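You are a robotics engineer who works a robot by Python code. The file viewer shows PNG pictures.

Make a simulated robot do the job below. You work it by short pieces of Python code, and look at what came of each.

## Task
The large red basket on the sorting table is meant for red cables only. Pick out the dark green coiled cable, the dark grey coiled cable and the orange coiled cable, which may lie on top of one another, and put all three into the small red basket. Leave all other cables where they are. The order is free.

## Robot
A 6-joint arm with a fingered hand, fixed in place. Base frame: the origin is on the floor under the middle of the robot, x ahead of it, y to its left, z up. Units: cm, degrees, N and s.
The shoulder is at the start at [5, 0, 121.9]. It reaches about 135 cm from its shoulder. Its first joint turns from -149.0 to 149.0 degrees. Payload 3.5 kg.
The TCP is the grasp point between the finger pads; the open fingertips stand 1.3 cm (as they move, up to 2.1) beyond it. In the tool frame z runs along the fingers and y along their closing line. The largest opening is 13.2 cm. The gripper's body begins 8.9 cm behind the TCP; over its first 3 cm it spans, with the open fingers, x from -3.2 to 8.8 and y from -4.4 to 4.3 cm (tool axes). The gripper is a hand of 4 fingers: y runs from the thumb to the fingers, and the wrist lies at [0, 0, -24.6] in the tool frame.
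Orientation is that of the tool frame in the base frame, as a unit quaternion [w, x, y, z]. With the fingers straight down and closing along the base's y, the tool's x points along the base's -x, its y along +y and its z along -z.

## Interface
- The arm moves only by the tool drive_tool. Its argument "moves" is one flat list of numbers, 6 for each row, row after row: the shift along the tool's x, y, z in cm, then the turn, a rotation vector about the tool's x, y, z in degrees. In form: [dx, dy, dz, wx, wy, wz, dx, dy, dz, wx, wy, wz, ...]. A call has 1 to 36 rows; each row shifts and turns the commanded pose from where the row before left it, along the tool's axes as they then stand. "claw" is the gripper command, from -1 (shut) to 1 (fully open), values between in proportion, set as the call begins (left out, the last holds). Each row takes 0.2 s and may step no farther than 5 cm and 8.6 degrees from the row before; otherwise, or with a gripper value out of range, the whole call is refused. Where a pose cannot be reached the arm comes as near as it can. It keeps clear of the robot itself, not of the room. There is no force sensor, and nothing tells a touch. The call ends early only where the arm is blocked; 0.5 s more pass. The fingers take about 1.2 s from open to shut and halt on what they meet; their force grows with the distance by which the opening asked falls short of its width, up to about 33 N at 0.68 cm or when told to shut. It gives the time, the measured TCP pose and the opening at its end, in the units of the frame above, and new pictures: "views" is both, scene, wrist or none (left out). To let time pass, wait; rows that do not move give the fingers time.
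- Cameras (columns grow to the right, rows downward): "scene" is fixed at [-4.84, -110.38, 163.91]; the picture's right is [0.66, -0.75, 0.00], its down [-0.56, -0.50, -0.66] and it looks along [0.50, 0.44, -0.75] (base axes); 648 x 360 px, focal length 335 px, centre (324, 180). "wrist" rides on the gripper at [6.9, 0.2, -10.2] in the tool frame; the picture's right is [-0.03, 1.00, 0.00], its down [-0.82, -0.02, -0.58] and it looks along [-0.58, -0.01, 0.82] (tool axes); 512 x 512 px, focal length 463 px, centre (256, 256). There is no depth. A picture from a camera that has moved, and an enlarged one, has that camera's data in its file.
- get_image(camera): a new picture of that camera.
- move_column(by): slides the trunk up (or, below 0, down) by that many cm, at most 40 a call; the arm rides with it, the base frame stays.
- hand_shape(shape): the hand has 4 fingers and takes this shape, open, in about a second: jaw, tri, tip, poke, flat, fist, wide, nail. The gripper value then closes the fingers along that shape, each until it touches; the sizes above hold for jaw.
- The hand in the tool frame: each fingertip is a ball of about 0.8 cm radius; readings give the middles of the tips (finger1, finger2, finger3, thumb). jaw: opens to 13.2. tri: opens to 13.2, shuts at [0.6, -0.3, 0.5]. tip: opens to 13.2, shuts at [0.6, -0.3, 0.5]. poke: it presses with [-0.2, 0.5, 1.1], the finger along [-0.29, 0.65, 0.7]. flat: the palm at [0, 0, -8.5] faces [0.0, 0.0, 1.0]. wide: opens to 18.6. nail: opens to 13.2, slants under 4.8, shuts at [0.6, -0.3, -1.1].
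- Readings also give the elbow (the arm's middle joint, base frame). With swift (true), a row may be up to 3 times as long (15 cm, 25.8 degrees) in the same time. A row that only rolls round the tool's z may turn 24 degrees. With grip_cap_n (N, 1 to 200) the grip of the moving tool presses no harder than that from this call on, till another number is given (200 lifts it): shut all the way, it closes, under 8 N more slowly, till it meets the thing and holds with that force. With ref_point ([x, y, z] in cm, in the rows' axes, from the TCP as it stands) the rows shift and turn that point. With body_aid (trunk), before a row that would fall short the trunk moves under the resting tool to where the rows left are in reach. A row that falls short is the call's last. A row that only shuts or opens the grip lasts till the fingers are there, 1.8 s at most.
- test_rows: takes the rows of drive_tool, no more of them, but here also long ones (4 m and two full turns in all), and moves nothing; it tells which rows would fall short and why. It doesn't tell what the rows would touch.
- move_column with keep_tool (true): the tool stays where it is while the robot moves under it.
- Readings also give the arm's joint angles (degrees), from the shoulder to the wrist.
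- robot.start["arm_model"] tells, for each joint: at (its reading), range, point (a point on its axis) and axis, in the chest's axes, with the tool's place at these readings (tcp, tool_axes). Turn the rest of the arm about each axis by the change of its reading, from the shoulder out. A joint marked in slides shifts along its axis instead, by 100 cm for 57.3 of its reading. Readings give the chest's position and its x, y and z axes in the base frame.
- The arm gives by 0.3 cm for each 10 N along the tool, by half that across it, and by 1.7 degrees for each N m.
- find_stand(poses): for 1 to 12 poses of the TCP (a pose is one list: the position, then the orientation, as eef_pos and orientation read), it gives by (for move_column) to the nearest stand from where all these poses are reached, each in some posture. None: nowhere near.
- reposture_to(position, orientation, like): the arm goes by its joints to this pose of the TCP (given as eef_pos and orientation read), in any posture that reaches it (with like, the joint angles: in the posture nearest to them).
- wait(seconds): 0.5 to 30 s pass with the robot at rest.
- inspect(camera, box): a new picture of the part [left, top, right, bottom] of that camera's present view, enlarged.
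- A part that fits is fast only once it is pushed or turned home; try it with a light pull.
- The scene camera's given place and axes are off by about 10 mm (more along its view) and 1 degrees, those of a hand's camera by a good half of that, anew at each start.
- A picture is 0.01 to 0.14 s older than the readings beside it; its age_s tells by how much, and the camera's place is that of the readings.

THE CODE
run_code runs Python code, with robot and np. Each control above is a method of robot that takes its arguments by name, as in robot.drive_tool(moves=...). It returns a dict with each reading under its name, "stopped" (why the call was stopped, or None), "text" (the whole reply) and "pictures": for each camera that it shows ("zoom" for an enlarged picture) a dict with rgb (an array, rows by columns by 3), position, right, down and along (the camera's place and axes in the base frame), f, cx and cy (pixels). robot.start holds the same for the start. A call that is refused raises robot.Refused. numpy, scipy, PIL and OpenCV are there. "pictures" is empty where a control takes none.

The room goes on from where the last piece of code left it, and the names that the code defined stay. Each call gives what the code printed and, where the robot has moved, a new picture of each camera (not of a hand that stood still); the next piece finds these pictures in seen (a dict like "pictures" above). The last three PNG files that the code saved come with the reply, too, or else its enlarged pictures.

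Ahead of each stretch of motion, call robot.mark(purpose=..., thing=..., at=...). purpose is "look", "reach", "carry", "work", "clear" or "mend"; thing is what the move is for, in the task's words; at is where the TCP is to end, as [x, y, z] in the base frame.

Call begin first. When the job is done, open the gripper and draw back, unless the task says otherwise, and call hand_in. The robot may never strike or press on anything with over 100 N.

Request:
begin()

```text
The code runs in /workdir/runs/start0.
t: 0.0
eef_pos: [95.58, -12.71, 97.2]
orientation: [0.0, 0.0, 1.0, 0.0]
width: 13.17
shape: jaw
fingertips: [[1.81, 7.37, 0.41], [-1.84, 7.42, 0.5], [-1.82, -7.35, 0.53], [1.77, -7.38, 0.43]]
joint angles: [8.0, 0.0, 11.0, 13.9, 0.0, -90.0, -98.0]
elbow: [85.74, -11.24, 121.84]
trunk travel left (down, up): [-88.4, 8.6]
chest position: [0.07, 0.05, 121.81]
chest axes: [[1.0, 0.0, 0.0], [0.0, 1.0, 0.0], [0.0, 0.0, 1.0]]
at 0 s; pictures: scene, wrist
```

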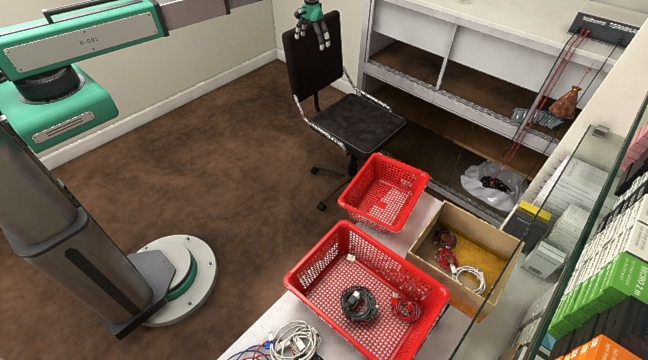

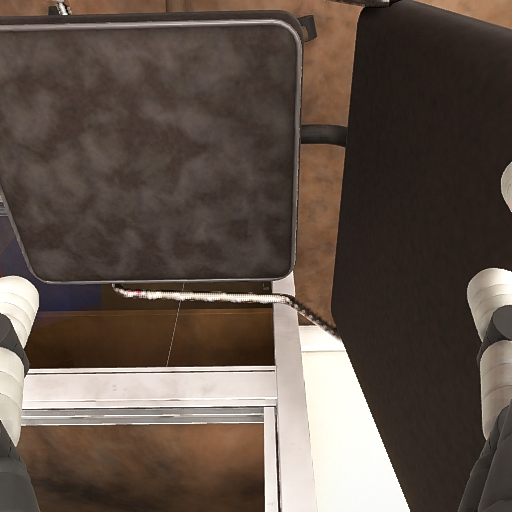

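```python
import json
s=robot.start
for k,v in s.items():
    if k not in('pictures',): print(k,':',v)
for c,p in s['pictures'].items():
    print(c,{k:v for k,v in p.items() if k!='rgb'})
from PIL import Image
def sv(r,name,cam='zoom'):
    Image.fromarray(r['pictures'][cam]['rgb']).save(name)
r=robot.inspect(camera='scene',box=[270,205,470,360]); sv(r,'a.png'); print({k:v for k,v in r['pictures']['zoom'].items() if k!='rgb'}, r['pictures']['zoom']['rgb'].shape)
r=robot.inspect(camera='scene',box=[325,270,430,335]); sv(r,'b.png')
r=robot.inspect(camera='scene',box=[325,140,445,245]); sv(r,'c.png')
```

```text
stopped : None
text : t: 0.0
eef_pos: [95.58, -12.71, 97.2]
orientation: [0.0, 0.0, 1.0, 0.0]
width: 13.17
shape: jaw
fingertips: [[1.81, 7.37, 0.41], [-1.84, 7.42, 0.5], [-1.82, -7.35, 0.53], [1.77, -7.38, 0.43]]
joint angles: [8.0, 0.0, 11.0, 13.9, 0.0, -90.0, -98.0]
elbow: [85.74, -11.24, 121.84]
trunk travel left (down, up): [-88.4, 8.6]
chest position: [0.07, 0.05, 121.81]
chest axes: [[1.0, 0.0, 0.0], [0.0, 1.0, 0.0], [0.0, 0.0, 1.0]]
t : 0.0
eef_pos : [95.58, -12.71, 97.2]
orientation : [0.0, 0.0, 1.0, 0.0]
width : 13.17
shape : jaw
fingertips : [[1.81, 7.37, 0.41], [-1.84, 7.42, 0.5], [-1.82, -7.35, 0.53], [1.77, -7.38, 0.43]]
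joint angles : [8.0, 0.0, 11.0, 13.9, 0.0, -90.0, -98.0]
elbow : [85.74, -11.24, 121.84]
trunk travel left (down, up) : [-88.4, 8.6]
chest position : [0.07, 0.05, 121.81]
chest axes : [[1.0, 0.0, 0.0], [0.0, 1.0, 0.0], [0.0, 0.0, 1.0]]
arm_model : {'at': [8.0, 0.0, 11.02, 13.92, 0.0, -90.0, -98.0], 'range': [[-147.0, 147.0], [0.0, 0.0], [0.0, 18.0], [0.0, 18.0], [-164.0, 164.0], [-115.0, 115.0], [-172.0, 172.0]], 'point': [[5.0, 0.0, -11.0], [5.0, 0.0, 0.0], [59.69, -7.69, 0.0], [85.73, -11.35, 0.0], [85.73, -11.35, 0.0], [95.64, -12.74, 0.0], [95.64, -12.74, -6.5]], 'axis': [[0.0, 0.0, -1.0], [0.0, 0.0, 0.0], [0.9903, -0.1392, 0.0], [0.9903, -0.1392, 0.0], [0.9903, -0.1392, 0.0], [-0.1392, -0.9903, 0.0001], [0.0, -0.0001, -1.0]], 'slides': [False, False, True, True, False, False, False], 'tcp': [95.64, -12.74, -24.64], 'tool_axes': [[-1.0, 0.0, 0.0], [0.0, 1.0, -0.0001], [0.0, -0.0001, -1.0]]}
scene {'position': array([  -4.84, -110.38,  163.91]), 'right': array([ 0.6621, -0.7494,  0.    ]), 'down': array([-0.5616, -0.4961, -0.6622]), 'along': array([ 0.4963,  0.4384, -0.7493]), 'f': 334.8, 'cx': 324.0, 'cy': 180.0, 'age_s': 0.071}
wrist {'position': array([ 88.82, -12.54, 107.46]), 'right': array([ 2.580e-02,  9.997e-01, -5.000e-04]), 'down': array([ 0.8162, -0.0208,  0.5774]), 'along': array([ 0.5772, -0.0154, -0.8164]), 'f': 462.8, 'cx': 256.0, 'cy': 256.0, 'age_s': 0.023}
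{'position': array([  -4.84, -110.38,  163.91]), 'right': array([ 0.6621, -0.7494,  0.    ]), 'down': array([-0.5616, -0.4961, -0.6622]), 'along': array([ 0.4963,  0.4384, -0.7493]), 'f': 777.5, 'cx': 217.2, 'cy': -58.1, 'age_s': 0.071} (360, 648, 3)
at 0 s; pictures: a.png, b.png, c.png
```

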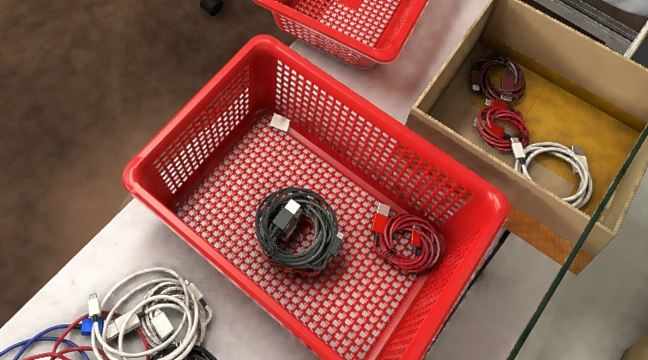

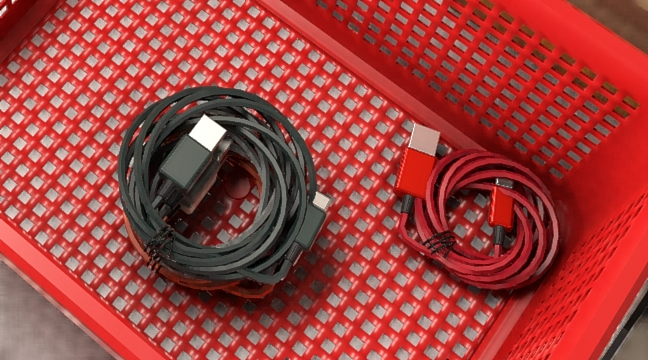

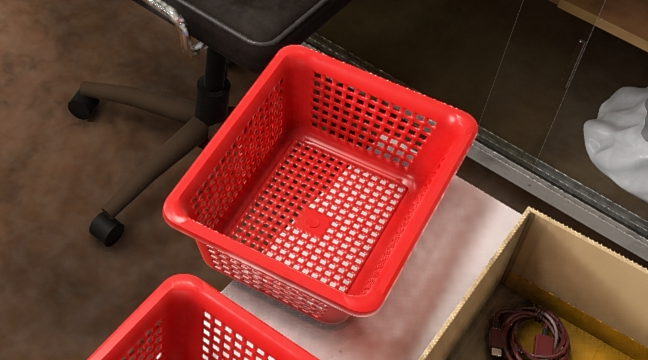

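```python
r=robot.inspect(camera='scene',box=[400,100,648,360]); sv(r,'a.png')
r=robot.inspect(camera='scene',box=[240,0,480,160]); sv(r,'b.png')
r=robot.inspect(camera='scene',box=[335,280,390,328]); sv(r,'c.png')
```

```text
at 0 s; pictures: a.png, b.png, c.png
```

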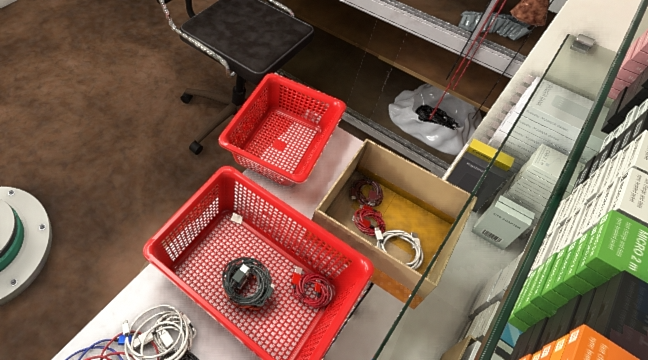

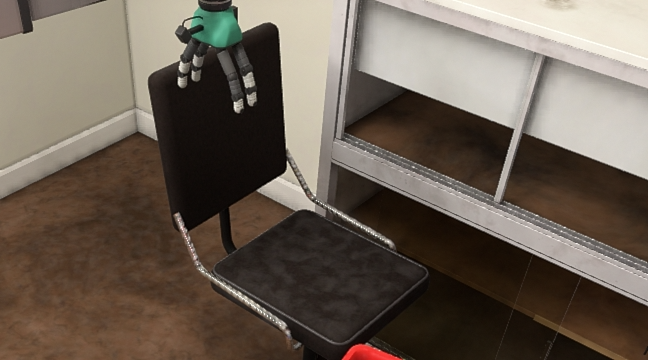

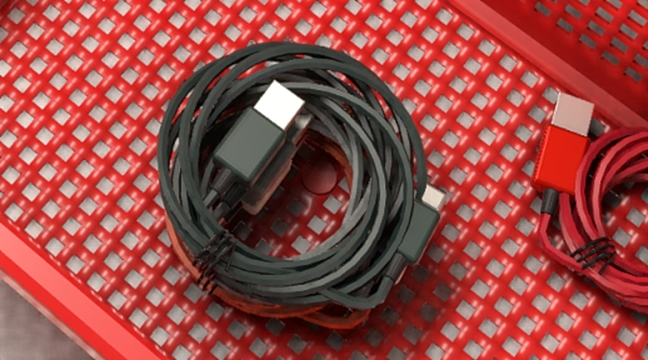

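```python
from scipy.spatial.transform import Rotation as Rot
import cv2
SC=robot.start['pictures']['scene']
def ray(p,u,v):
    d=np.array(p['along'])+np.array(p['right'])*(u-p['cx'])/p['f']+np.array(p['down'])*(v-p['cy'])/p['f']
    return np.array(p['position'],float),d
def onz(p,u,v,z):
    o,d=ray(p,u,v); return o+d*(z-o[2])/d[2]
def proj(p,X):
    d=np.array(X,float)-p['position']; a=d@p['along']
    return np.array([p['cx']+p['f']*(d@p['right'])/a,p['cy']+p['f']*(d@p['down'])/a])
for z in (70,75,80):
    print(z,'pile',onz(SC,359,303,z+4).round(1),'red',onz(SC,406,308,z+1).round(1),'small floor',onz(SC,382,204,z).round(1))
    print('  big rim',[onz(SC,u,v,z+11).round(1) for u,v in[(343,220),(283,282),(450,291)]])
    print('  small rim',[onz(SC,u,v,z+10).round(1) for u,v in[(375,153),(431,175),(399,232),(337,202)]])
for mv in ([0,0,3,0,0,0],[0,0,10,0,0,0],[0,0,-5,0,0,0],[70,-80,0,0,0,0],[70,-80,-5,0,0,90]):
    print(mv,robot.test_rows(moves=mv)['text'])
print(robot.find_stand(poses=[[25,-95,80,0,0,1,0],[25,-95,100,0,0,1,0]])['text'])
```

```text
70 pile [ 27.7 -94.3  74. ] red [  36.3 -104.3   71. ] small floor [ 62.4 -78.2  70. ]
  big rim [array([ 41.9, -76.7,  81. ]), array([ 16.4, -77.3,  81. ]), array([  43. , -111.1,   81. ])]
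  small rim [array([ 72.6, -66.5,  80. ]), array([ 76.4, -87. ,  80. ]), array([ 50. , -91.3,  80. ]), array([ 46.5, -70.5,  80. ])]
75 pile [ 25.9 -95.2  79. ] red [  34.1 -104.7   76. ] small floor [ 58.8 -79.9  75. ]
  big rim [array([ 39.1, -78.7,  86. ]), array([ 15.2, -79.3,  86. ]), array([  40.1, -111. ,   86. ])]
  small rim [array([ 68. , -69.1,  85. ]), array([ 71.6, -88.4,  85. ]), array([ 46.8, -92.5,  85. ]), array([ 43.4, -72.9,  85. ])]
80 pile [ 24.1 -96.1  84. ] red [  31.9 -105.    81. ] small floor [ 55.3 -81.6  80. ]
  big rim [array([ 36.2, -80.8,  91. ]), array([ 13.9, -81.3,  91. ]), array([  37.2, -111. ,   91. ])]
  small rim [array([ 63.4, -71.7,  90. ]), array([ 66.8, -89.8,  90. ]), array([ 43.5, -93.6,  90. ]), array([ 40.4, -75.3,  90. ])]
[0, 0, 3, 0, 0, 0] would fall short: row 1 (row 1: the arm can't take that pose from this posture; short by 3.0 cm and 0.0 degrees; no clear posture reaches the last pose from here; with body_aid the robot looks for a place from which the rows are in reach)
fingertips at the last pose, as now bent (base frame): [[93.8, -5.3, 93.8], [97.4, -5.3, 93.8], [97.4, -20.1, 93.8], [93.8, -20.1, 93.8]]
[0, 0, 10, 0, 0, 0] would fall short: row 1 (row 1: the arm can't take that pose from this posture; short by 9.9 cm and 0.0 degrees; the last pose is in reach with the trunk moved by -10.0 cm; with body_aid the robot looks for a place from which the rows are in reach)
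fingertips at the last pose, as now bent (base frame): [[93.8, -5.3, 86.8], [97.4, -5.3, 86.8], [97.4, -20.1, 86.8], [93.8, -20.1, 86.8]]
[0, 0, -5, 0, 0, 0] would fall short: row 1 (row 1: the arm can't take that pose from this posture; short by 5.1 cm and 0.0 degrees; the last pose is in reach with the trunk moved by 5.0 cm; with body_aid the robot looks for a place from which the rows are in reach)
fingertips at the last pose, as now bent (base frame): [[93.8, -5.3, 101.8], [97.4, -5.3, 101.8], [97.4, -20.1, 101.8], [93.8, -20.1, 101.8]]
[70, -80, 0, 0, 0, 0] would fall short: row 1 (row 1: the arm can't take that pose from this posture; short by 31.4 cm and 0.0 degrees; another posture of the arm reaches the last pose; with body_aid the robot looks for a place from which the rows are in reach)
fingertips at the last pose, as now bent (base frame): [[23.8, -85.3, 96.8], [27.4, -85.3, 96.8], [27.4, -100.1, 96.8], [23.8, -100.1, 96.8]]
[70, -80, -5, 0, 0, 90] would fall short: row 1 (row 1: the arm can't take that pose from this posture; short by 102.8 cm and 87.0 degrees; the last pose is in reach with the trunk moved by 5.0 cm; with body_aid the robot looks for a place from which the rows are in reach)
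fingertips at the last pose, as now bent (base frame): [[33.0, -90.9, 101.8], [33.0, -94.5, 101.8], [18.2, -94.5, 101.8], [18.2, -90.9, 101.8]]
by: None
at 0 s; pictures: scene, wrist
```

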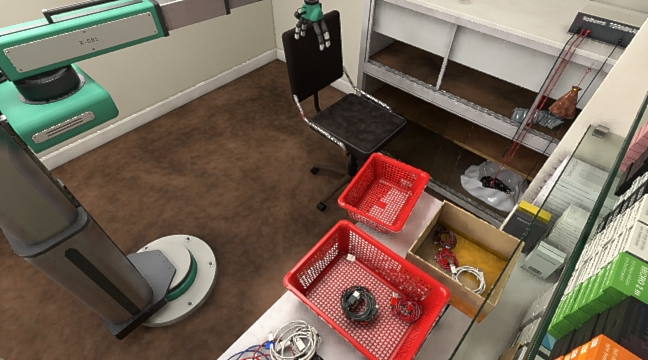

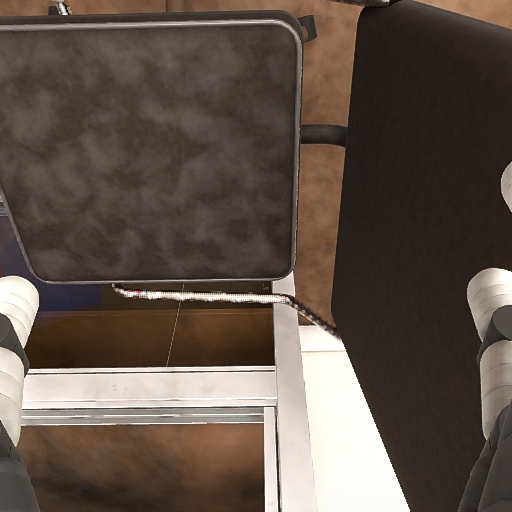

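```python
last=robot.start
def Rof(r):
    w,x,y,z=r['orientation']; return Rot.from_quat([x,y,z,w]).as_matrix()
def phi_of(r):
    R=Rof(r); return np.degrees(np.arctan2(R[1,0],R[0,0]))
def Rphi(phi):
    c,s=np.cos(np.radians(phi)),np.sin(np.radians(phi))
    return np.array([[c,s,0],[s,-c,0],[0,0,-1.]])
def plan(xy,phi,step=4.0,turn=7.0,nmin=2,frm=None):
    r=frm or last
    p0=np.array(r['eef_pos'][:2]); f0=phi_of(r)
    df=(phi-f0+180)%360-180
    d=np.array(xy,float)-p0
    n=int(max(nmin,np.ceil(max(np.linalg.norm(d)/step,abs(df)/turn))))
    if n>=4:
        w=np.array([.35,.75]+[1]*(n-2)+[.75,.35])
    else: w=np.ones(n)
    w=w/w.sum(); rows=[]; f=f0
    for k in w:
        t=Rphi(f).T@np.array([d[0]*k,d[1]*k,0]); rows+=[float(t[0]),float(t[1]),0.,0.,0.,float(-df*k)]; f+=df*k
    return rows
def show(r):
    print({k:r[k] for k in('t','eef_pos','width','joint angles','stopped')},'phi',round(phi_of(r),1))
def go(xy,phi,views='both',step=4.0,nmin=2,**kw):
    global last
    rows=plan(xy,phi,step=step,nmin=nmin)
    last=robot.drive_tool(moves=rows,views=views,**kw); show(last); return last
def col(by):
    global last
    last=robot.move_column(by=float(by)); show(last); return last
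rows=plan([56,-56],105)
print(len(rows)//6, robot.test_rows(moves=rows)['text'])
robot.mark(purpose='reach',thing='dark green coiled cable',at=[56,-56,97.2])
r1=go([56,-56],105)
W1=r1['pictures']['wrist']
```

```text
17 every row is in reach
fingertips at the last pose, as now bent (base frame): [[62.7, -52.4, 96.8], [63.7, -55.9, 96.8], [49.4, -59.7, 96.8], [48.4, -56.2, 96.8]]
{'t': 3.9, 'eef_pos': [56.0, -55.98, 97.28], 'width': 13.17, 'joint angles': [47.7, 0.0, 6.7, 9.2, 0.2, -90.2, -62.6], 'stopped': None} phi 104.9
at 4 s; pictures: scene, wrist
```

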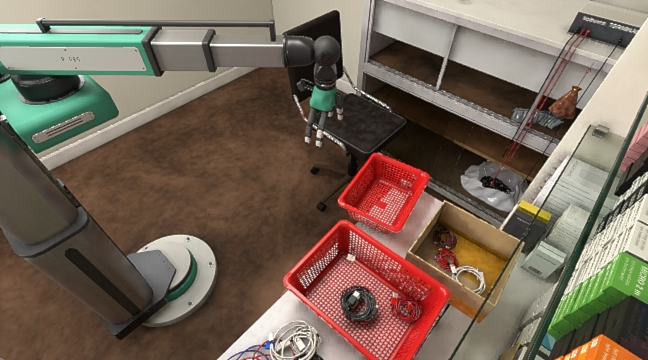

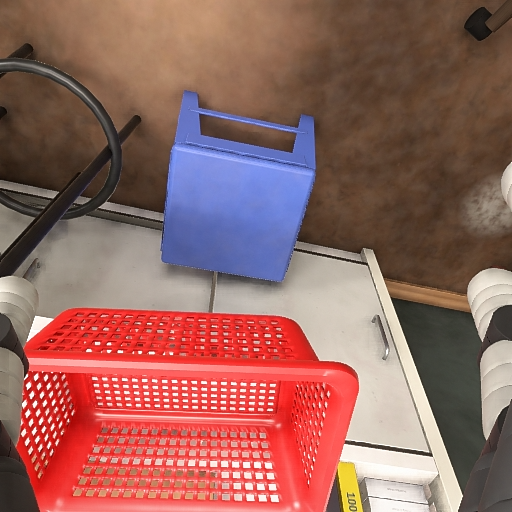

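```python
def tri(obs):
    A=np.zeros((3,3)); b=np.zeros(3); L=[]
    for p,u,v in obs:
        o,d=ray(p,u,v); d=d/np.linalg.norm(d); M=np.eye(3)-np.outer(d,d); A+=M; b+=M@o; L.append((o,M))
    X=np.linalg.solve(A,b); return X.round(2),[round(float(np.linalg.norm(M@(X-o))),2) for o,M in L]
def zoom(cam,box,name):
    r=robot.inspect(camera=cam,box=box); sv(r,name); return r['pictures']['zoom']
Zw=zoom('wrist',[0,140,372,512],'a.png')
Zs=zoom('scene',[325,145,445,240],'b.png')
print(tri([(SC,375,154),(W1,353,368)]))
print({k:v for k,v in W1.items() if k!='rgb'})
```

```text
(array([ 65.8 , -70.39,  86.98]), [0.01, 0.01])
{'position': array([ 54.22, -49.24, 107.45]), 'right': array([9.724e-01, 2.335e-01, 7.000e-04]), 'down': array([ 0.1906, -0.796 ,  0.5745]), 'along': array([ 0.1347, -0.5585, -0.8185]), 'f': 462.8, 'cx': 256.0, 'cy': 256.0, 'age_s': 0.051}
at 4 s; pictures: a.png, b.png
```

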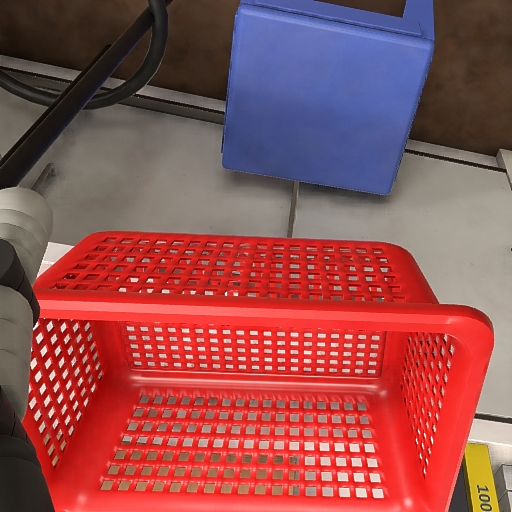

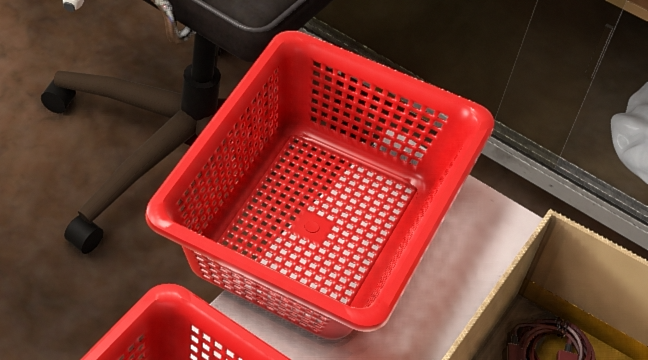

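```python
X,e=tri([(Zs,413,190),(Zw,373,372)]); print('floor corner',X,e)
print('top hole +x wall far', tri([(Zs,442,117),(Zw,424,470)]))
zf=X[2]
print('pile',onz(SC,359,303,zf+4).round(1))
print('small centre',onz(Zs,312,226,zf).round(1))
print('big rim',[onz(SC,u,v,zf+11).round(1) for u,v in[(343,220),(283,282),(450,291)]])
rows=plan([26,-90],95)
print(len(rows)//6, robot.test_rows(moves=rows)['text'])
```

```text
floor corner [ 64.47 -85.77  79.35] [0.06, 0.06]
top hole +x wall far (array([ 67.32, -85.37,  86.16]), [0.19, 0.19])
pile [ 24.3 -95.9  83.4]
small centre [ 55.5 -81.5  79.4]
big rim [array([ 36.6, -80.5,  90.4]), array([ 14. , -81.1,  90.4]), array([  37.6, -111. ,   90.4])]
14 every row is in reach
fingertips at the last pose, as now bent (base frame): [[33.4, -87.7, 96.8], [33.7, -91.3, 96.8], [18.9, -92.6, 96.8], [18.6, -89.0, 96.8]]
at 4 s; pictures: scene, wrist
```

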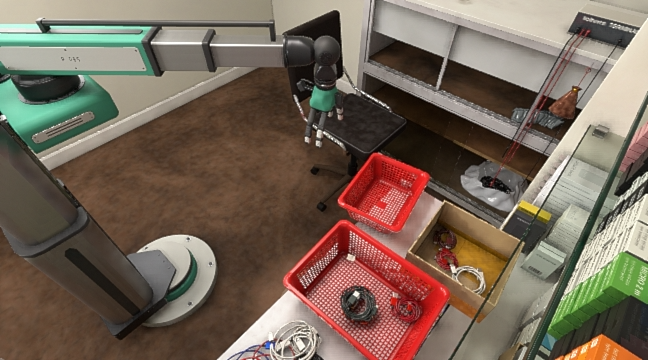

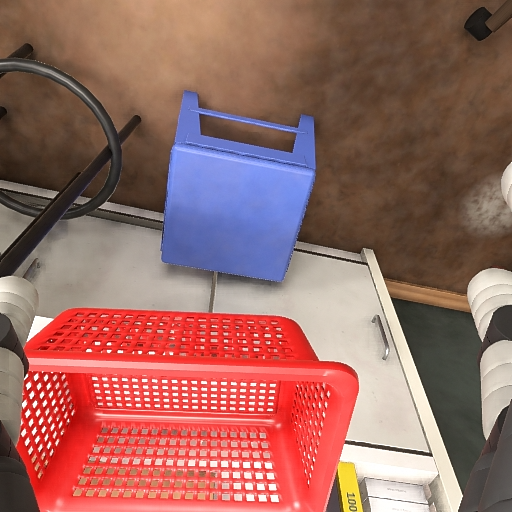

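```python
robot.mark(purpose='reach',thing='dark green coiled cable',at=[25,-94.5,97.2])
r2=go([25,-94.5],97)
W2=r2['pictures']['wrist']
```

```text
{'t': 7.5, 'eef_pos': [25.15, -94.59, 97.35], 'width': 13.17, 'joint angles': [77.9, 0.0, 12.8, 15.1, 0.1, -90.1, -85.0], 'stopped': None} phi 97.0
at 7 s; pictures: scene, wrist
```

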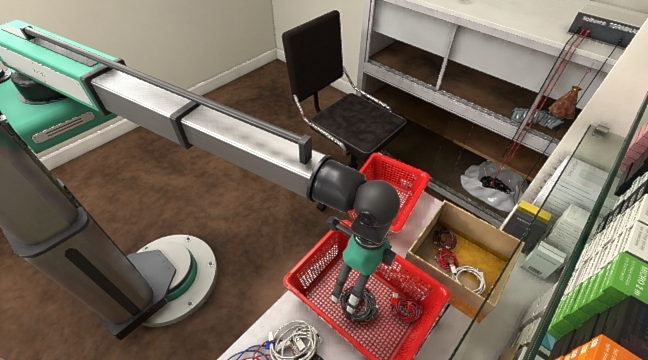

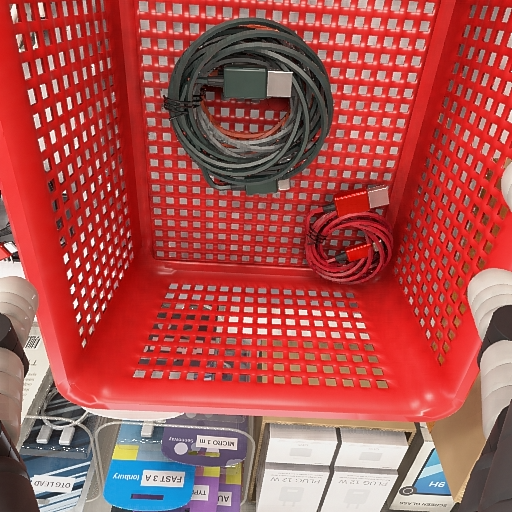

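```python
Zw2=zoom('wrist',[150,5,350,205],'a.png')
Zs2=zoom('scene',[330,275,430,331],'b.png')
Zw2b=zoom('wrist',[290,170,410,290],'c.png')
print({k:v for k,v in W2.items() if k!='rgb'})
```

```text
{'position': array([ 24.47, -87.85, 107.42]), 'right': array([9.953e-01, 9.720e-02, 7.000e-04]), 'down': array([ 0.079 , -0.8139,  0.5755]), 'along': array([ 0.0565, -0.5728, -0.8177]), 'f': 462.8, 'cx': 256.0, 'cy': 256.0, 'age_s': 0.038}
at 7 s; pictures: a.png, b.png, c.png
```

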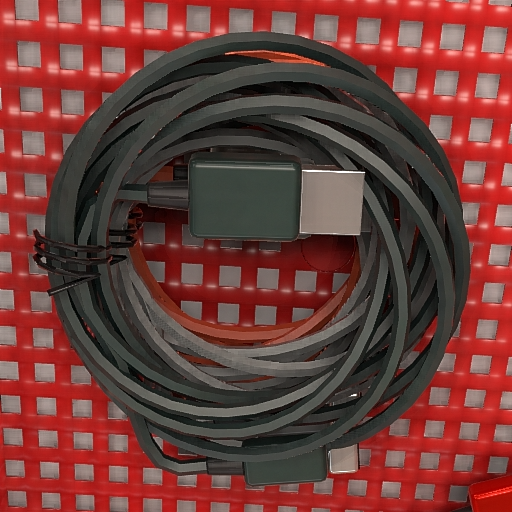

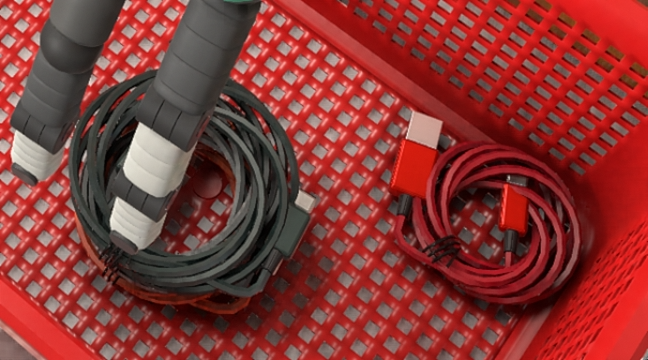

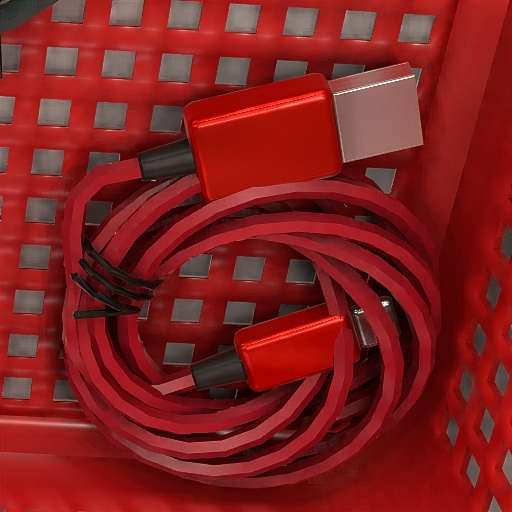

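```python
Zs0=dict(SC); k=7.5; Zs0.update(f=SC['f']*k,cx=324+(324-362.5)*k,cy=180+(180-304)*k)
for a,b in [((275,80),(364,171)),((305,101),(361,234)),((254,108),(302,170)),((283,130),(300,233))]:
    print('green USB',tri([(Zs0,*a),(Zw2,*b)]))
for a,b in [((413,110),(412,78)),((443,120),(423,146)),((406,138),(334,96)),((436,149),(342,163))]:
    print('red USB',tri([(Zs2,*a),(Zw2b,*b)]))
print('dot',tri([(Zs2,207,183),(Zw2,327,245)]))
print('micro',tri([(Zs2,304,201),(Zw2,344,459)]))
for z in (82,83,84,85,86):
    P=[onz(Zw2,u,v,z) for u,v in[(364,171),(361,234),(302,170),(300,233)]]
    O=[onz(Zw2,u,v,z-1) for u,v in[(46,225),(469,265),(262,32),(265,458)]]
    print(z,np.linalg.norm(P[0]-P[1]).round(2),np.linalg.norm(P[0]-P[2]).round(2),np.round(O,1)[:,:2].tolist())
for z in (78,79,80,81,82):
    P=[onz(Zw2b,u,v,z) for u,v in[(412,78),(423,146),(334,96),(342,163)]]
    print('red',z,np.linalg.norm(P[0]-P[1]).round(2),np.linalg.norm(P[0]-P[2]).round(2))
```

```text
green USB (array([ 26.74, -93.45,  82.62]), [0.2, 0.2])
green USB (array([ 26.82, -94.65,  82.69]), [0.22, 0.22])
green USB (array([ 25.5 , -93.53,  82.64]), [0.21, 0.21])
green USB (array([ 25.56, -94.73,  82.71]), [0.24, 0.24])
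red USB (array([  33.85, -100.46,   80.52]), [0.33, 0.33])
red USB (array([  34.3 , -101.58,   80.52]), [0.33, 0.33])
red USB (array([  32.76, -100.9 ,   80.43]), [0.34, 0.34])
red USB (array([  33.16, -102.03,   80.44]), [0.34, 0.34])
dot (array([ 26.4 , -95.94,  79.23]), [0.25, 0.25])
micro (array([ 27.06, -99.69,  82.74]), [0.3, 0.3])
82 1.27 1.27 [[20.3, -95.7], [29.7, -95.7], [24.7, -91.5], [25.6, -100.9]]
83 1.22 1.22 [[20.5, -95.4], [29.5, -95.4], [24.7, -91.4], [25.6, -100.4]]
84 1.17 1.17 [[20.6, -95.1], [29.3, -95.1], [24.6, -91.2], [25.5, -99.9]]
85 1.12 1.12 [[20.8, -94.8], [29.1, -94.8], [24.6, -91.1], [25.5, -99.4]]
86 1.07 1.07 [[20.9, -94.5], [28.9, -94.5], [24.6, -91.0], [25.4, -98.9]]
red 78 1.33 1.29
red 79 1.29 1.24
red 80 1.24 1.2
red 81 1.2 1.15
red 82 1.15 1.11
at 7 s; pictures: none, as the robot has not moved
```

```python
def ortho(p,z,x0,x1,y0,y1,s=30,marks=(),grid=True):
    xs=np.arange(x0,x1,1/s); ys=np.arange(y1,y0,-1/s)
    X,Y=np.meshgrid(xs,ys); D=np.stack([X,Y,np.full_like(X,z)],-1)-p['position']
    a=D@p['along']; U=p['cx']+p['f']*(D@p['right'])/a; V=p['cy']+p['f']*(D@p['down'])/a
    im=cv2.remap(np.ascontiguousarray(p['rgb']),(U-.5).astype('f4'),(V-.5).astype('f4'),cv2.INTER_CUBIC)
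    if grid:
        for x in range(int(np.ceil(x0)),int(x1)+1):
            if x%2==0:
                u=int((x-x0)*s); cv2.line(im,(u,0),(u,10),(255,255,0),1); cv2.putText(im,str(x),(u-8,22),0,.4,(255,255,0),1)
        for y in range(int(np.ceil(y0)),int(y1)+1):
            if y%2==0:
                v=int((y1-y)*s); cv2.line(im,(0,v),(10,v),(255,255,0),1); cv2.putText(im,str(y),(12,v+4),0,.4,(255,255,0),1)
    for m in marks:
        cv2.circle(im,(int((m[0]-x0)*s),int((y1-m[1])*s)),int(m[2]*s),(0,255,255),1)
    return im
def tips(c,phi,w):
    R=Rphi(phi); return [(*(np.array(c)+(R@np.array([a,b*(w/2+.8),0]))[:2]),.8) for a in(1.8,-1.8) for b in(1,-1)]
Image.fromarray(ortho(W2,79.2,12,40,-112,-88,marks=tips([25,-95.8],95,10.6))).save('a.png')
Image.fromarray(ortho(W2,82.4,17,33,-103,-89,s=50,marks=tips([25,-95.8],95,10.6)+[(25,-95.8,4.5)])).save('b.png')
R=Rof(r2)
for t in r2['fingertips']: print(t,proj(W2,np.array(r2['eef_pos'])+R@np.array(t)).round(1), proj(SC,np.array(r2['eef_pos'])+R@np.array(t)).round(1))
Z=zoom('scene',[320,230,410,325],'c.png')
```

```text
[1.81, 7.37, 0.41] [556.1 169.5] [370.7 242.6]
[-1.84, 7.42, 0.5] [512.5 283.9] [385.  250.7]
[-1.82, -7.35, 0.53] [ 10.2 292. ] [350.6 304.6]
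[1.77, -7.38, 0.43] [-40.2 183.8] [335.6 294.6]
at 7 s; pictures: a.png, b.png, c.png
```

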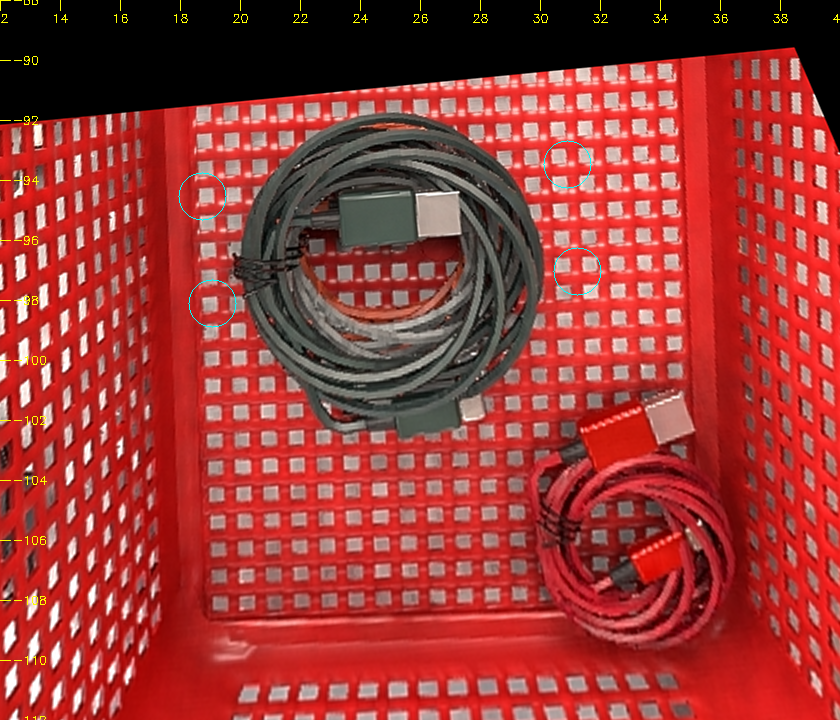

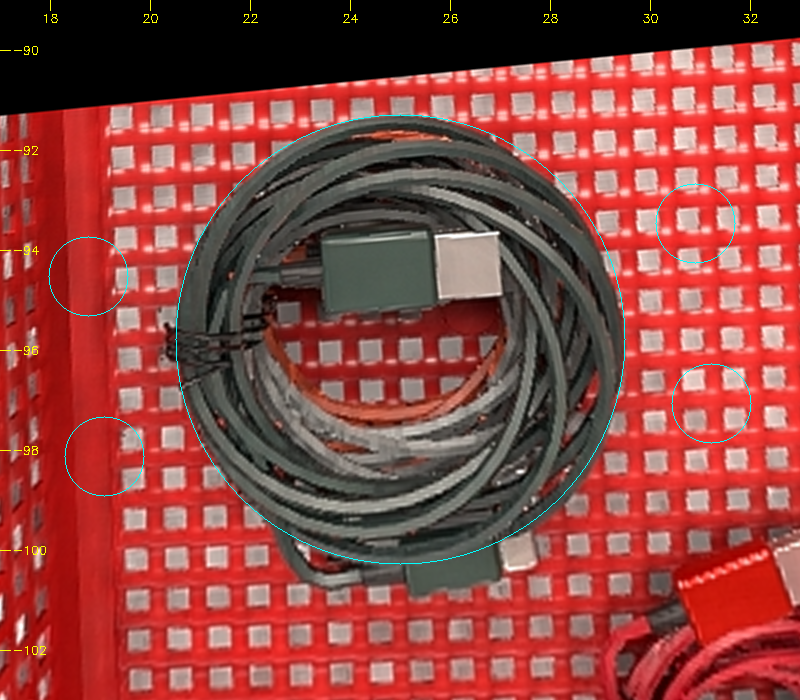

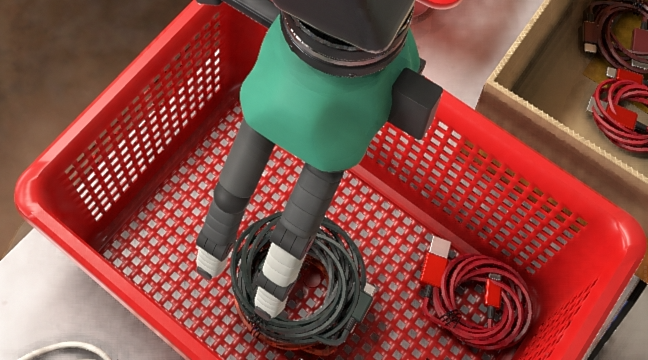

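```python
def claw(w): return float(2*w/13.2-1)
robot.mark(purpose='reach',thing='dark green coiled cable',at=[25,-95.8,83.5])
r3=go([25,-95.8],95,claw=claw(10.6),nmin=3,grip_cap_n=10)
W3=r3['pictures']['wrist']; print(r3['fingertips'])
r4=col(88.5-r3['eef_pos'][2]); print(r4['fingertips'])
W4=robot.get_image(camera='wrist')['pictures']['wrist']
```

```text
{'t': 8.5, 'eef_pos': [25.0, -95.76, 97.21], 'width': 10.83, 'joint angles': [78.2, 0.0, 13.2, 15.4, 0.1, -90.2, -83.4], 'stopped': None} phi 95.1
[[1.79, 6.16, 0.58], [-1.79, 6.06, 0.6], [-1.86, -6.11, 0.61], [1.8, -6.33, 0.4]]
{'t': 10.0, 'eef_pos': [25.0, -95.78, 88.66], 'width': 10.31, 'joint angles': [78.2, 0.0, 13.2, 15.4, 0.1, -90.2, -83.4], 'stopped': None} phi 95.1
[[1.78, 6.05, 0.56], [-1.81, 6.08, 0.45], [-1.79, -6.1, 0.56], [1.78, -6.12, 0.46]]
at 10 s; pictures: scene, wrist
```

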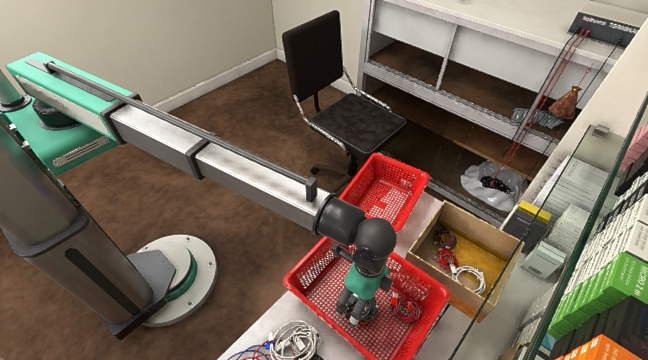

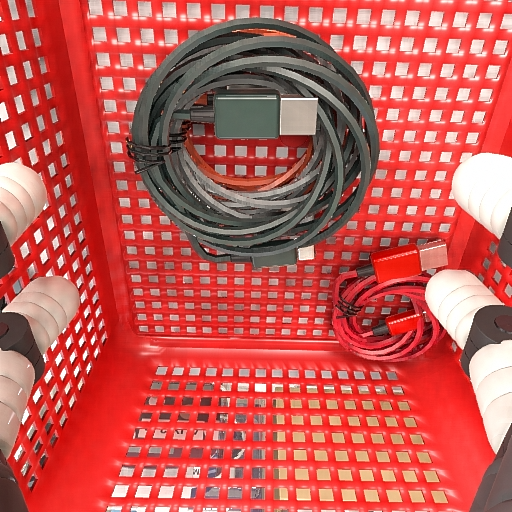

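```python
Zw4=zoom('wrist',[120,10,390,280],'a.png')
R=Rof(r4); im=W4['rgb'].copy()
im=cv2.resize(im,None,fx=2,fy=2,interpolation=cv2.INTER_CUBIC)
for t in r4['fingertips']:
    X=np.array(r4['eef_pos'])+R@np.array(t); q=proj(W4,X); a=(X-W4['position'])@W4['along']
    print(t,q.round(1),a); cv2.circle(im,(int(q[0]*2),int(q[1]*2)),int(2*W4['f']*.8/a),(0,255,255),1)
Image.fromarray(im).save('b.png')
Zs4=zoom('scene',[325,265,405,335],'c.png')
print({k:v for k,v in W4.items() if k!='rgb'})
```

```text
[1.78, 6.05, 0.56] [496.7 173.7] 11.567474600588252
[-1.81, 6.08, 0.45] [465.3 288. ] 13.549269009773358
[-1.79, -6.1, 0.56] [ 52.9 292.5] 13.783601167724562
[1.78, -6.12, 0.46] [ 11.5 185.6] 11.641741902234502
{'position': array([ 24.53, -88.91,  98.75]), 'right': array([9.978e-01, 6.630e-02, 4.000e-04]), 'down': array([ 0.0539, -0.8164,  0.5749]), 'along': array([ 0.0385, -0.5737, -0.8182]), 'f': 462.8, 'cx': 256.0, 'cy': 256.0, 'age_s': 0.048}
at 10 s; pictures: a.png, b.png, c.png
```

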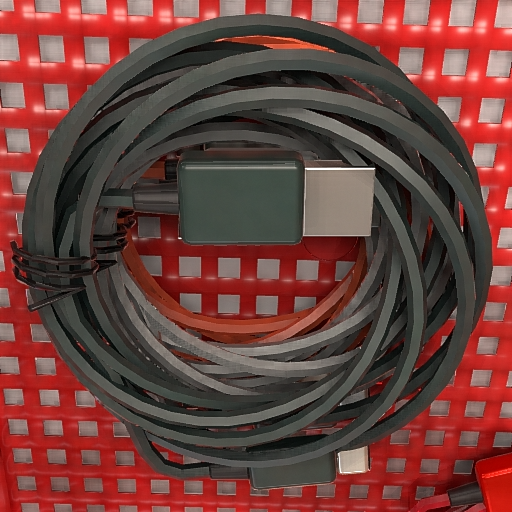

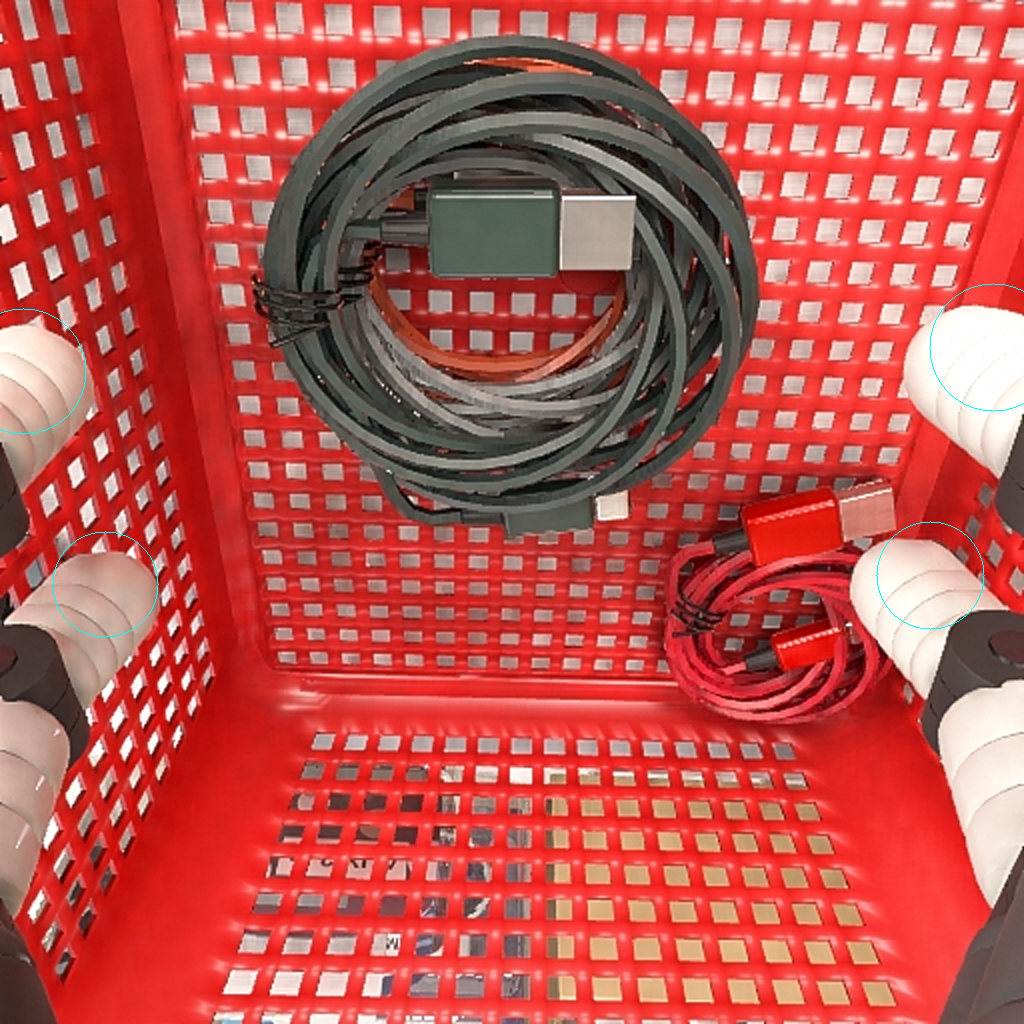

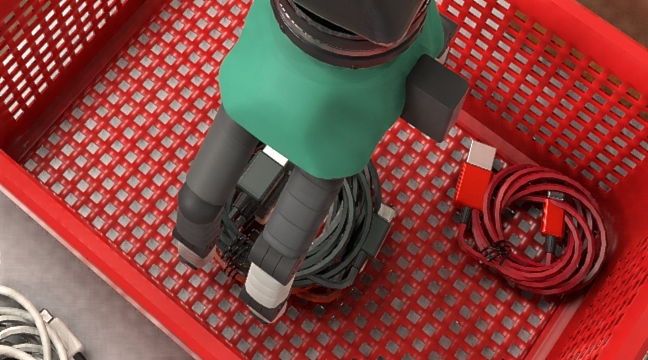

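```python
def fix(p):
    q=dict(p); q['position']=np.array(p['position'])+0.16*np.array(p['right'])-0.27*np.array(p['down'])-0.2*np.array(p['along']); return q
A,B=fix(Zw2),fix(Zw4)
for n,a,b in [('usb',(364,171),(375,168)),('usb',(361,234),(372,236)),('usb',(302,170),(305,167)),('usb',(300,233),(303,236)),
              ('dot',(327,245),(330,235)),('micro',(358,446),(368,447)),('micro',(331,474),(340,474)),('tie end',(49,293),(30,308))]:
    print(n,tri([(A,*a),(B,*b)]))
print('red usb', tri([(fix(Zw2b),423,146),(fix(W4),448.5,264.5)]),tri([(fix(Zw2b),342,163),(fix(W4),422,270)]))
for z in (81.5,82,82.5,83):
    print(z,[onz(A,u,v,z)[:2].round(2).tolist() for u,v in[(46,225),(469,265),(262,32),(265,458)]],'|',[onz(B,u,v,z)[:2].round(2).tolist() for u,v in[(22,225),(491,265),(255,14),(265,468)]])
Image.fromarray(ortho(fix(W4),82.4,17,33,-103,-89,s=50,marks=tips([25,-95.8],95,10.6)+[(25.2,-95.5,4.5)])).save('b.png')
```

```text
usb (array([ 27.08, -93.19,  82.58]), [0.05, 0.05])
usb (array([ 27.18, -94.4 ,  82.72]), [0.05, 0.05])
usb (array([ 25.91, -93.66,  81.11]), [0.04, 0.04])
usb (array([ 25.95, -94.72,  82.02]), [0.02, 0.02])
dot (array([ 26.8 , -95.81,  78.91]), [0.05, 0.05])
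micro (array([ 27.77, -99.14,  82.72]), [0.03, 0.03])
micro (array([ 27.25, -99.92,  82.69]), [0.03, 0.03])
tie end (array([ 20.78, -96.13,  83.08]), [0.04, 0.04])
red usb (array([  34.78, -101.19,   80.69]), [0.09, 0.09]) (array([  33.66, -101.69,   80.55]), [0.08, 0.08])
81.5 [[20.51, -95.23], [29.71, -95.2], [24.78, -91.09], [25.71, -100.26]] | [[20.35, -95.05], [29.96, -95.26], [24.78, -90.93], [25.65, -100.7]]
82 [[20.59, -95.08], [29.61, -95.05], [24.78, -91.02], [25.68, -100.01]] | [[20.47, -94.86], [29.8, -95.07], [24.78, -90.86], [25.62, -100.35]]
82.5 [[20.67, -94.94], [29.51, -94.9], [24.77, -90.95], [25.66, -99.77]] | [[20.6, -94.67], [29.65, -94.87], [24.78, -90.8], [25.6, -100.0]]
83 [[20.75, -94.79], [29.41, -94.75], [24.77, -90.88], [25.64, -99.52]] | [[20.72, -94.48], [29.5, -94.68], [24.77, -90.73], [25.57, -99.64]]
at 10 s; pictures: b.png
```

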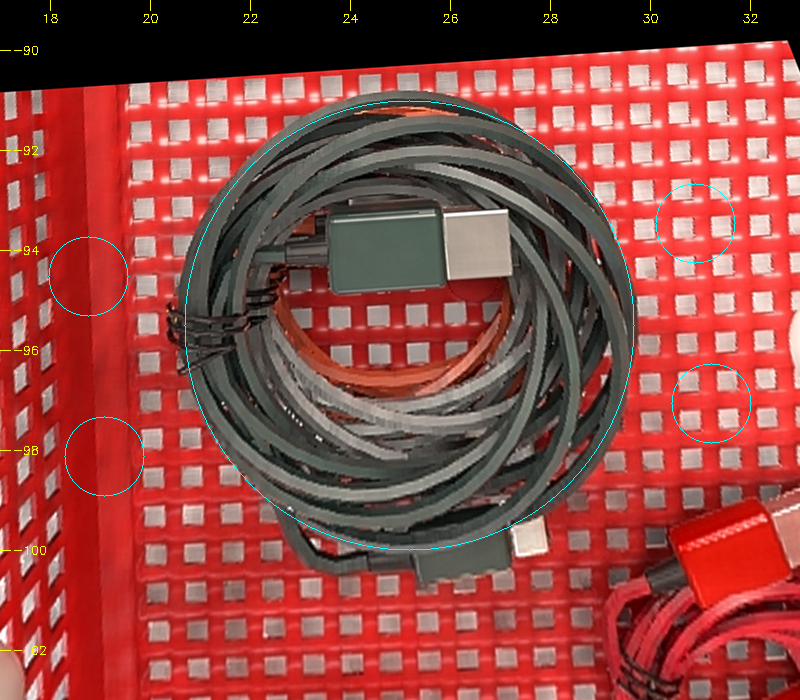

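```python
from scipy.ndimage import uniform_filter, gaussian_filter
def sweep(P,Q,zs,x0,x1,y0,y1,s=20,win=21):
    best=None
    S=[]
    for z in zs:
        a=ortho(P,z,x0,x1,y0,y1,s,grid=False).astype('f4').mean(2); b=ortho(Q,z,x0,x1,y0,y1,s,grid=False).astype('f4').mean(2)
        a=gaussian_filter(a,.8);b=gaussian_filter(b,.8)
        ma,mb=uniform_filter(a,win),uniform_filter(b,win)
        c=(uniform_filter(a*b,win)-ma*mb)/np.sqrt(np.maximum((uniform_filter(a*a,win)-ma*ma)*(uniform_filter(b*b,win)-mb*mb),1))
        S.append(c)
    S=np.array(S); return np.array(zs)[S.argmax(0)],S.max(0)
zs=np.arange(78,85.6,.1)
H,C=sweep(fix(Zw2),fix(Zw4),zs,19,31.5,-101.5,-89.5)
np.set_printoptions(linewidth=220)
print('      ',np.arange(19.5,31.5,1))
for j,y in enumerate(np.arange(-90,-101.5,-1)):
    print(y,' '.join(('%5.1f'%H[10+20*j,10+20*i] if C[10+20*j,10+20*i]>.7 else '    .') for i in range(12)))
H2,C2=sweep(fix(W2),fix(W4),zs,19,35,-108,-90,s=15,win=41)
print('floor',np.median(H2[190:260,20:130]),np.median(H2[20:120,190:230]))
```

```text
[19.5 20.5 21.5 22.5 23.5 24.5 25.5 26.5 27.5 28.5 29.5 30.5]
-90.0     .     .  84.3  83.6  85.4  85.2  85.0  85.3     .     .     .     .
-91.0  78.0  80.2  80.1  79.6  79.0  78.0  78.3  78.0     .     .     .  78.4
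-92.0     .     .     .  83.5  78.3     .     .     .  81.3     .     .  78.1
-93.0     .     .  84.5  85.5  78.1  78.3  78.5  78.4  78.0  84.4     .  78.4
-94.0     .  78.1  83.8     .  81.5  81.0  82.5  81.1  82.2  84.9     .     .
-95.0     .     .  83.2     .  80.3     .     .  81.2  81.3     .     .     .
-96.0     .     .  83.1  79.1  78.8  79.9  79.8  80.0  83.2     .     .  79.2
-97.0     .     .  83.0  81.1  78.4  78.3  78.4  78.3  83.2     .     .  79.4
-98.0  79.6     .     .  83.0  81.4  78.2  81.3  83.0     .     .     .     .
-99.0  79.2  79.2     .     .  82.9  82.9  83.1     .  82.9     .     .     .
-100.0  79.0  79.3     .     .  82.8  82.8  82.7  82.9  82.7  83.7  83.8  83.8
-101.0  82.3  79.1  79.4  82.7  82.7  82.7  82.8  82.9  83.0  83.1  83.2  80.0
floor 79.39999999999992 79.99999999999989
at 10 s; pictures: none, as the robot has not moved
```

```python
robot.mark(purpose='reach',thing='dark green coiled cable',at=[25.1,-95.45,82.95])
r5=col(82.95-last['eef_pos'][2])
W5=robot.get_image(camera='wrist')['pictures']['wrist']
Image.fromarray(W5['rgb']).save('a.png')
rows=plan([25.1,-95.45],95,nmin=1)+[0]*18
last=robot.drive_tool(moves=rows,claw=-1,grip_cap_n=7,views='both'); show(last); print(last['fingertips'])
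Z=zoom('scene',[325,265,405,335],'c.png')
```

```text
{'t': 11.3, 'eef_pos': [24.97, -95.84, 82.76], 'width': 10.31, 'joint angles': [78.2, 0.0, 13.2, 15.4, 0.1, -90.2, -83.4], 'stopped': None} phi 95.1
{'t': 12.5, 'eef_pos': [25.01, -95.38, 82.78], 'width': 7.95, 'joint angles': [78.1, 0.0, 13.1, 15.3, 0.1, -90.2, -83.3], 'stopped': None} phi 95.1
[[1.81, 4.55, 0.45], [-1.83, 4.61, 0.48], [-1.83, -4.61, 0.48], [1.89, -4.86, 0.43]]
at 13 s; pictures: scene, wrist, a.png, c.png
```

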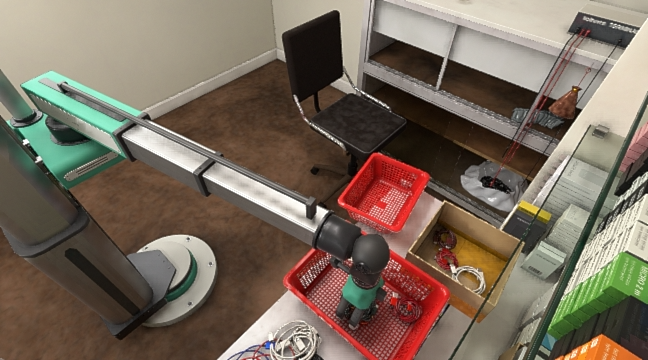

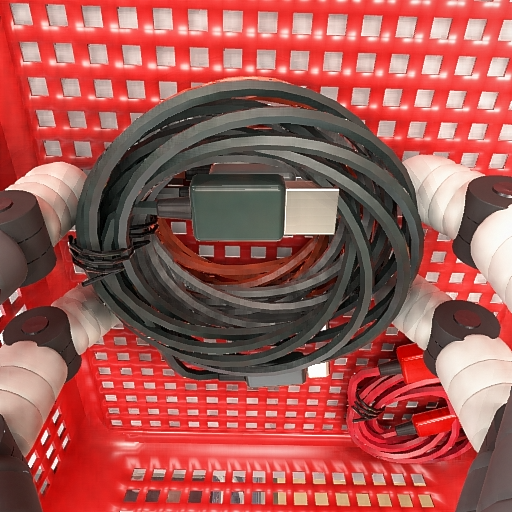

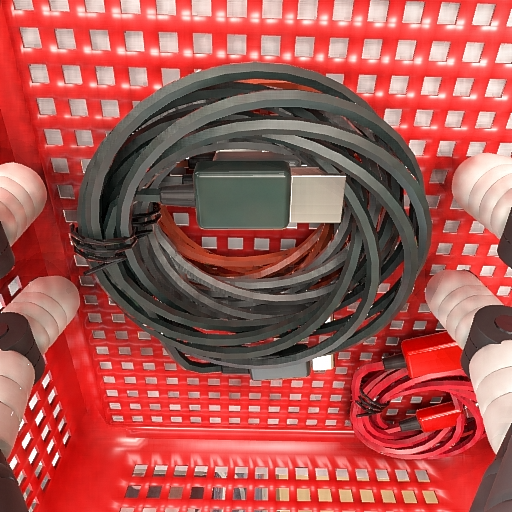

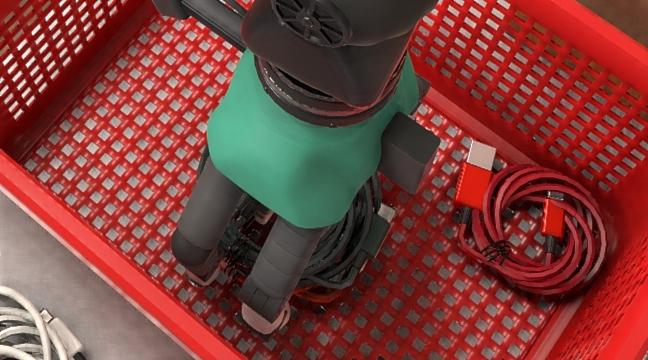

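```python
print('big rim corner',tri([(SC,449,293),(fix(W2),457,410)]))
robot.mark(purpose='carry',thing='dark green coiled cable',at=[25.0,-95.4,94.5])
r6=col(94.5-last['eef_pos'][2]); print(r6['fingertips'])
W6=robot.get_image(camera='wrist')['pictures']['wrist']
Z=zoom('scene',[320,250,420,335],'c.png')
```

```text
big rim corner (array([  38.85, -110.92,   88.84]), [0.83, 0.83])
{'t': 14.4, 'eef_pos': [25.19, -95.38, 94.7], 'width': 5.77, 'joint angles': [78.1, 0.0, 13.1, 15.3, 0.1, -90.2, -83.3], 'stopped': None} phi 95.1
[[1.76, 3.69, 0.5], [-1.84, 2.65, 0.47], [-1.78, -3.02, 0.39], [1.85, -4.12, 0.52]]
at 14 s; pictures: scene, wrist, c.png
```

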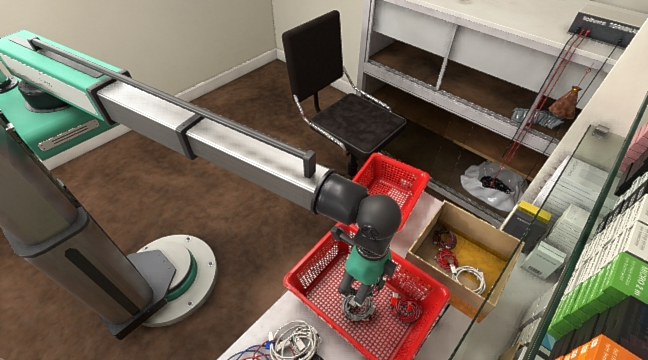

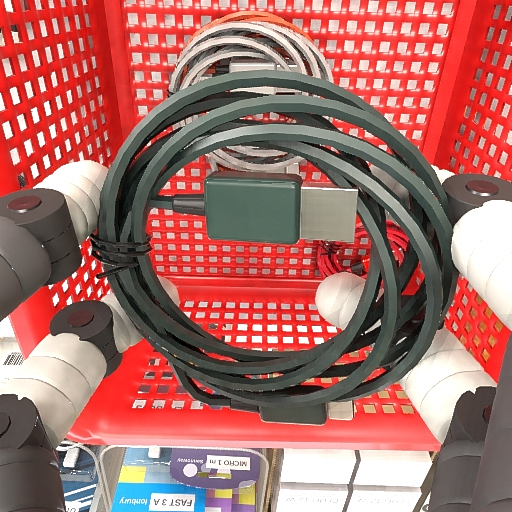

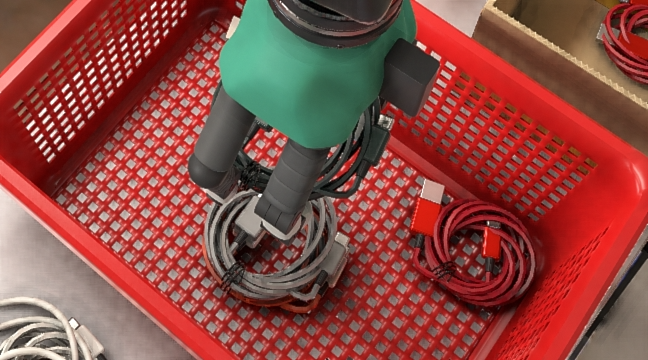

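```python
r=robot.get_image(camera='wrist'); print(r['text'])
Image.fromarray(ortho(Zs,79.3,40,72,-96,-66,s=25)).save('a.png')
Image.fromarray(ortho(Zs,87,40,72,-96,-66,s=25)).save('b.png')
Image.fromarray(ortho(fix(W1),79.3,40,72,-96,-66,s=25)).save('c.png')
print(np.abs(r['pictures']['wrist']['rgb'].astype(int)-W6['rgb']).mean())
```

```text
taken
1.2910118103027344
at 14 s; pictures: a.png, b.png, c.png
```

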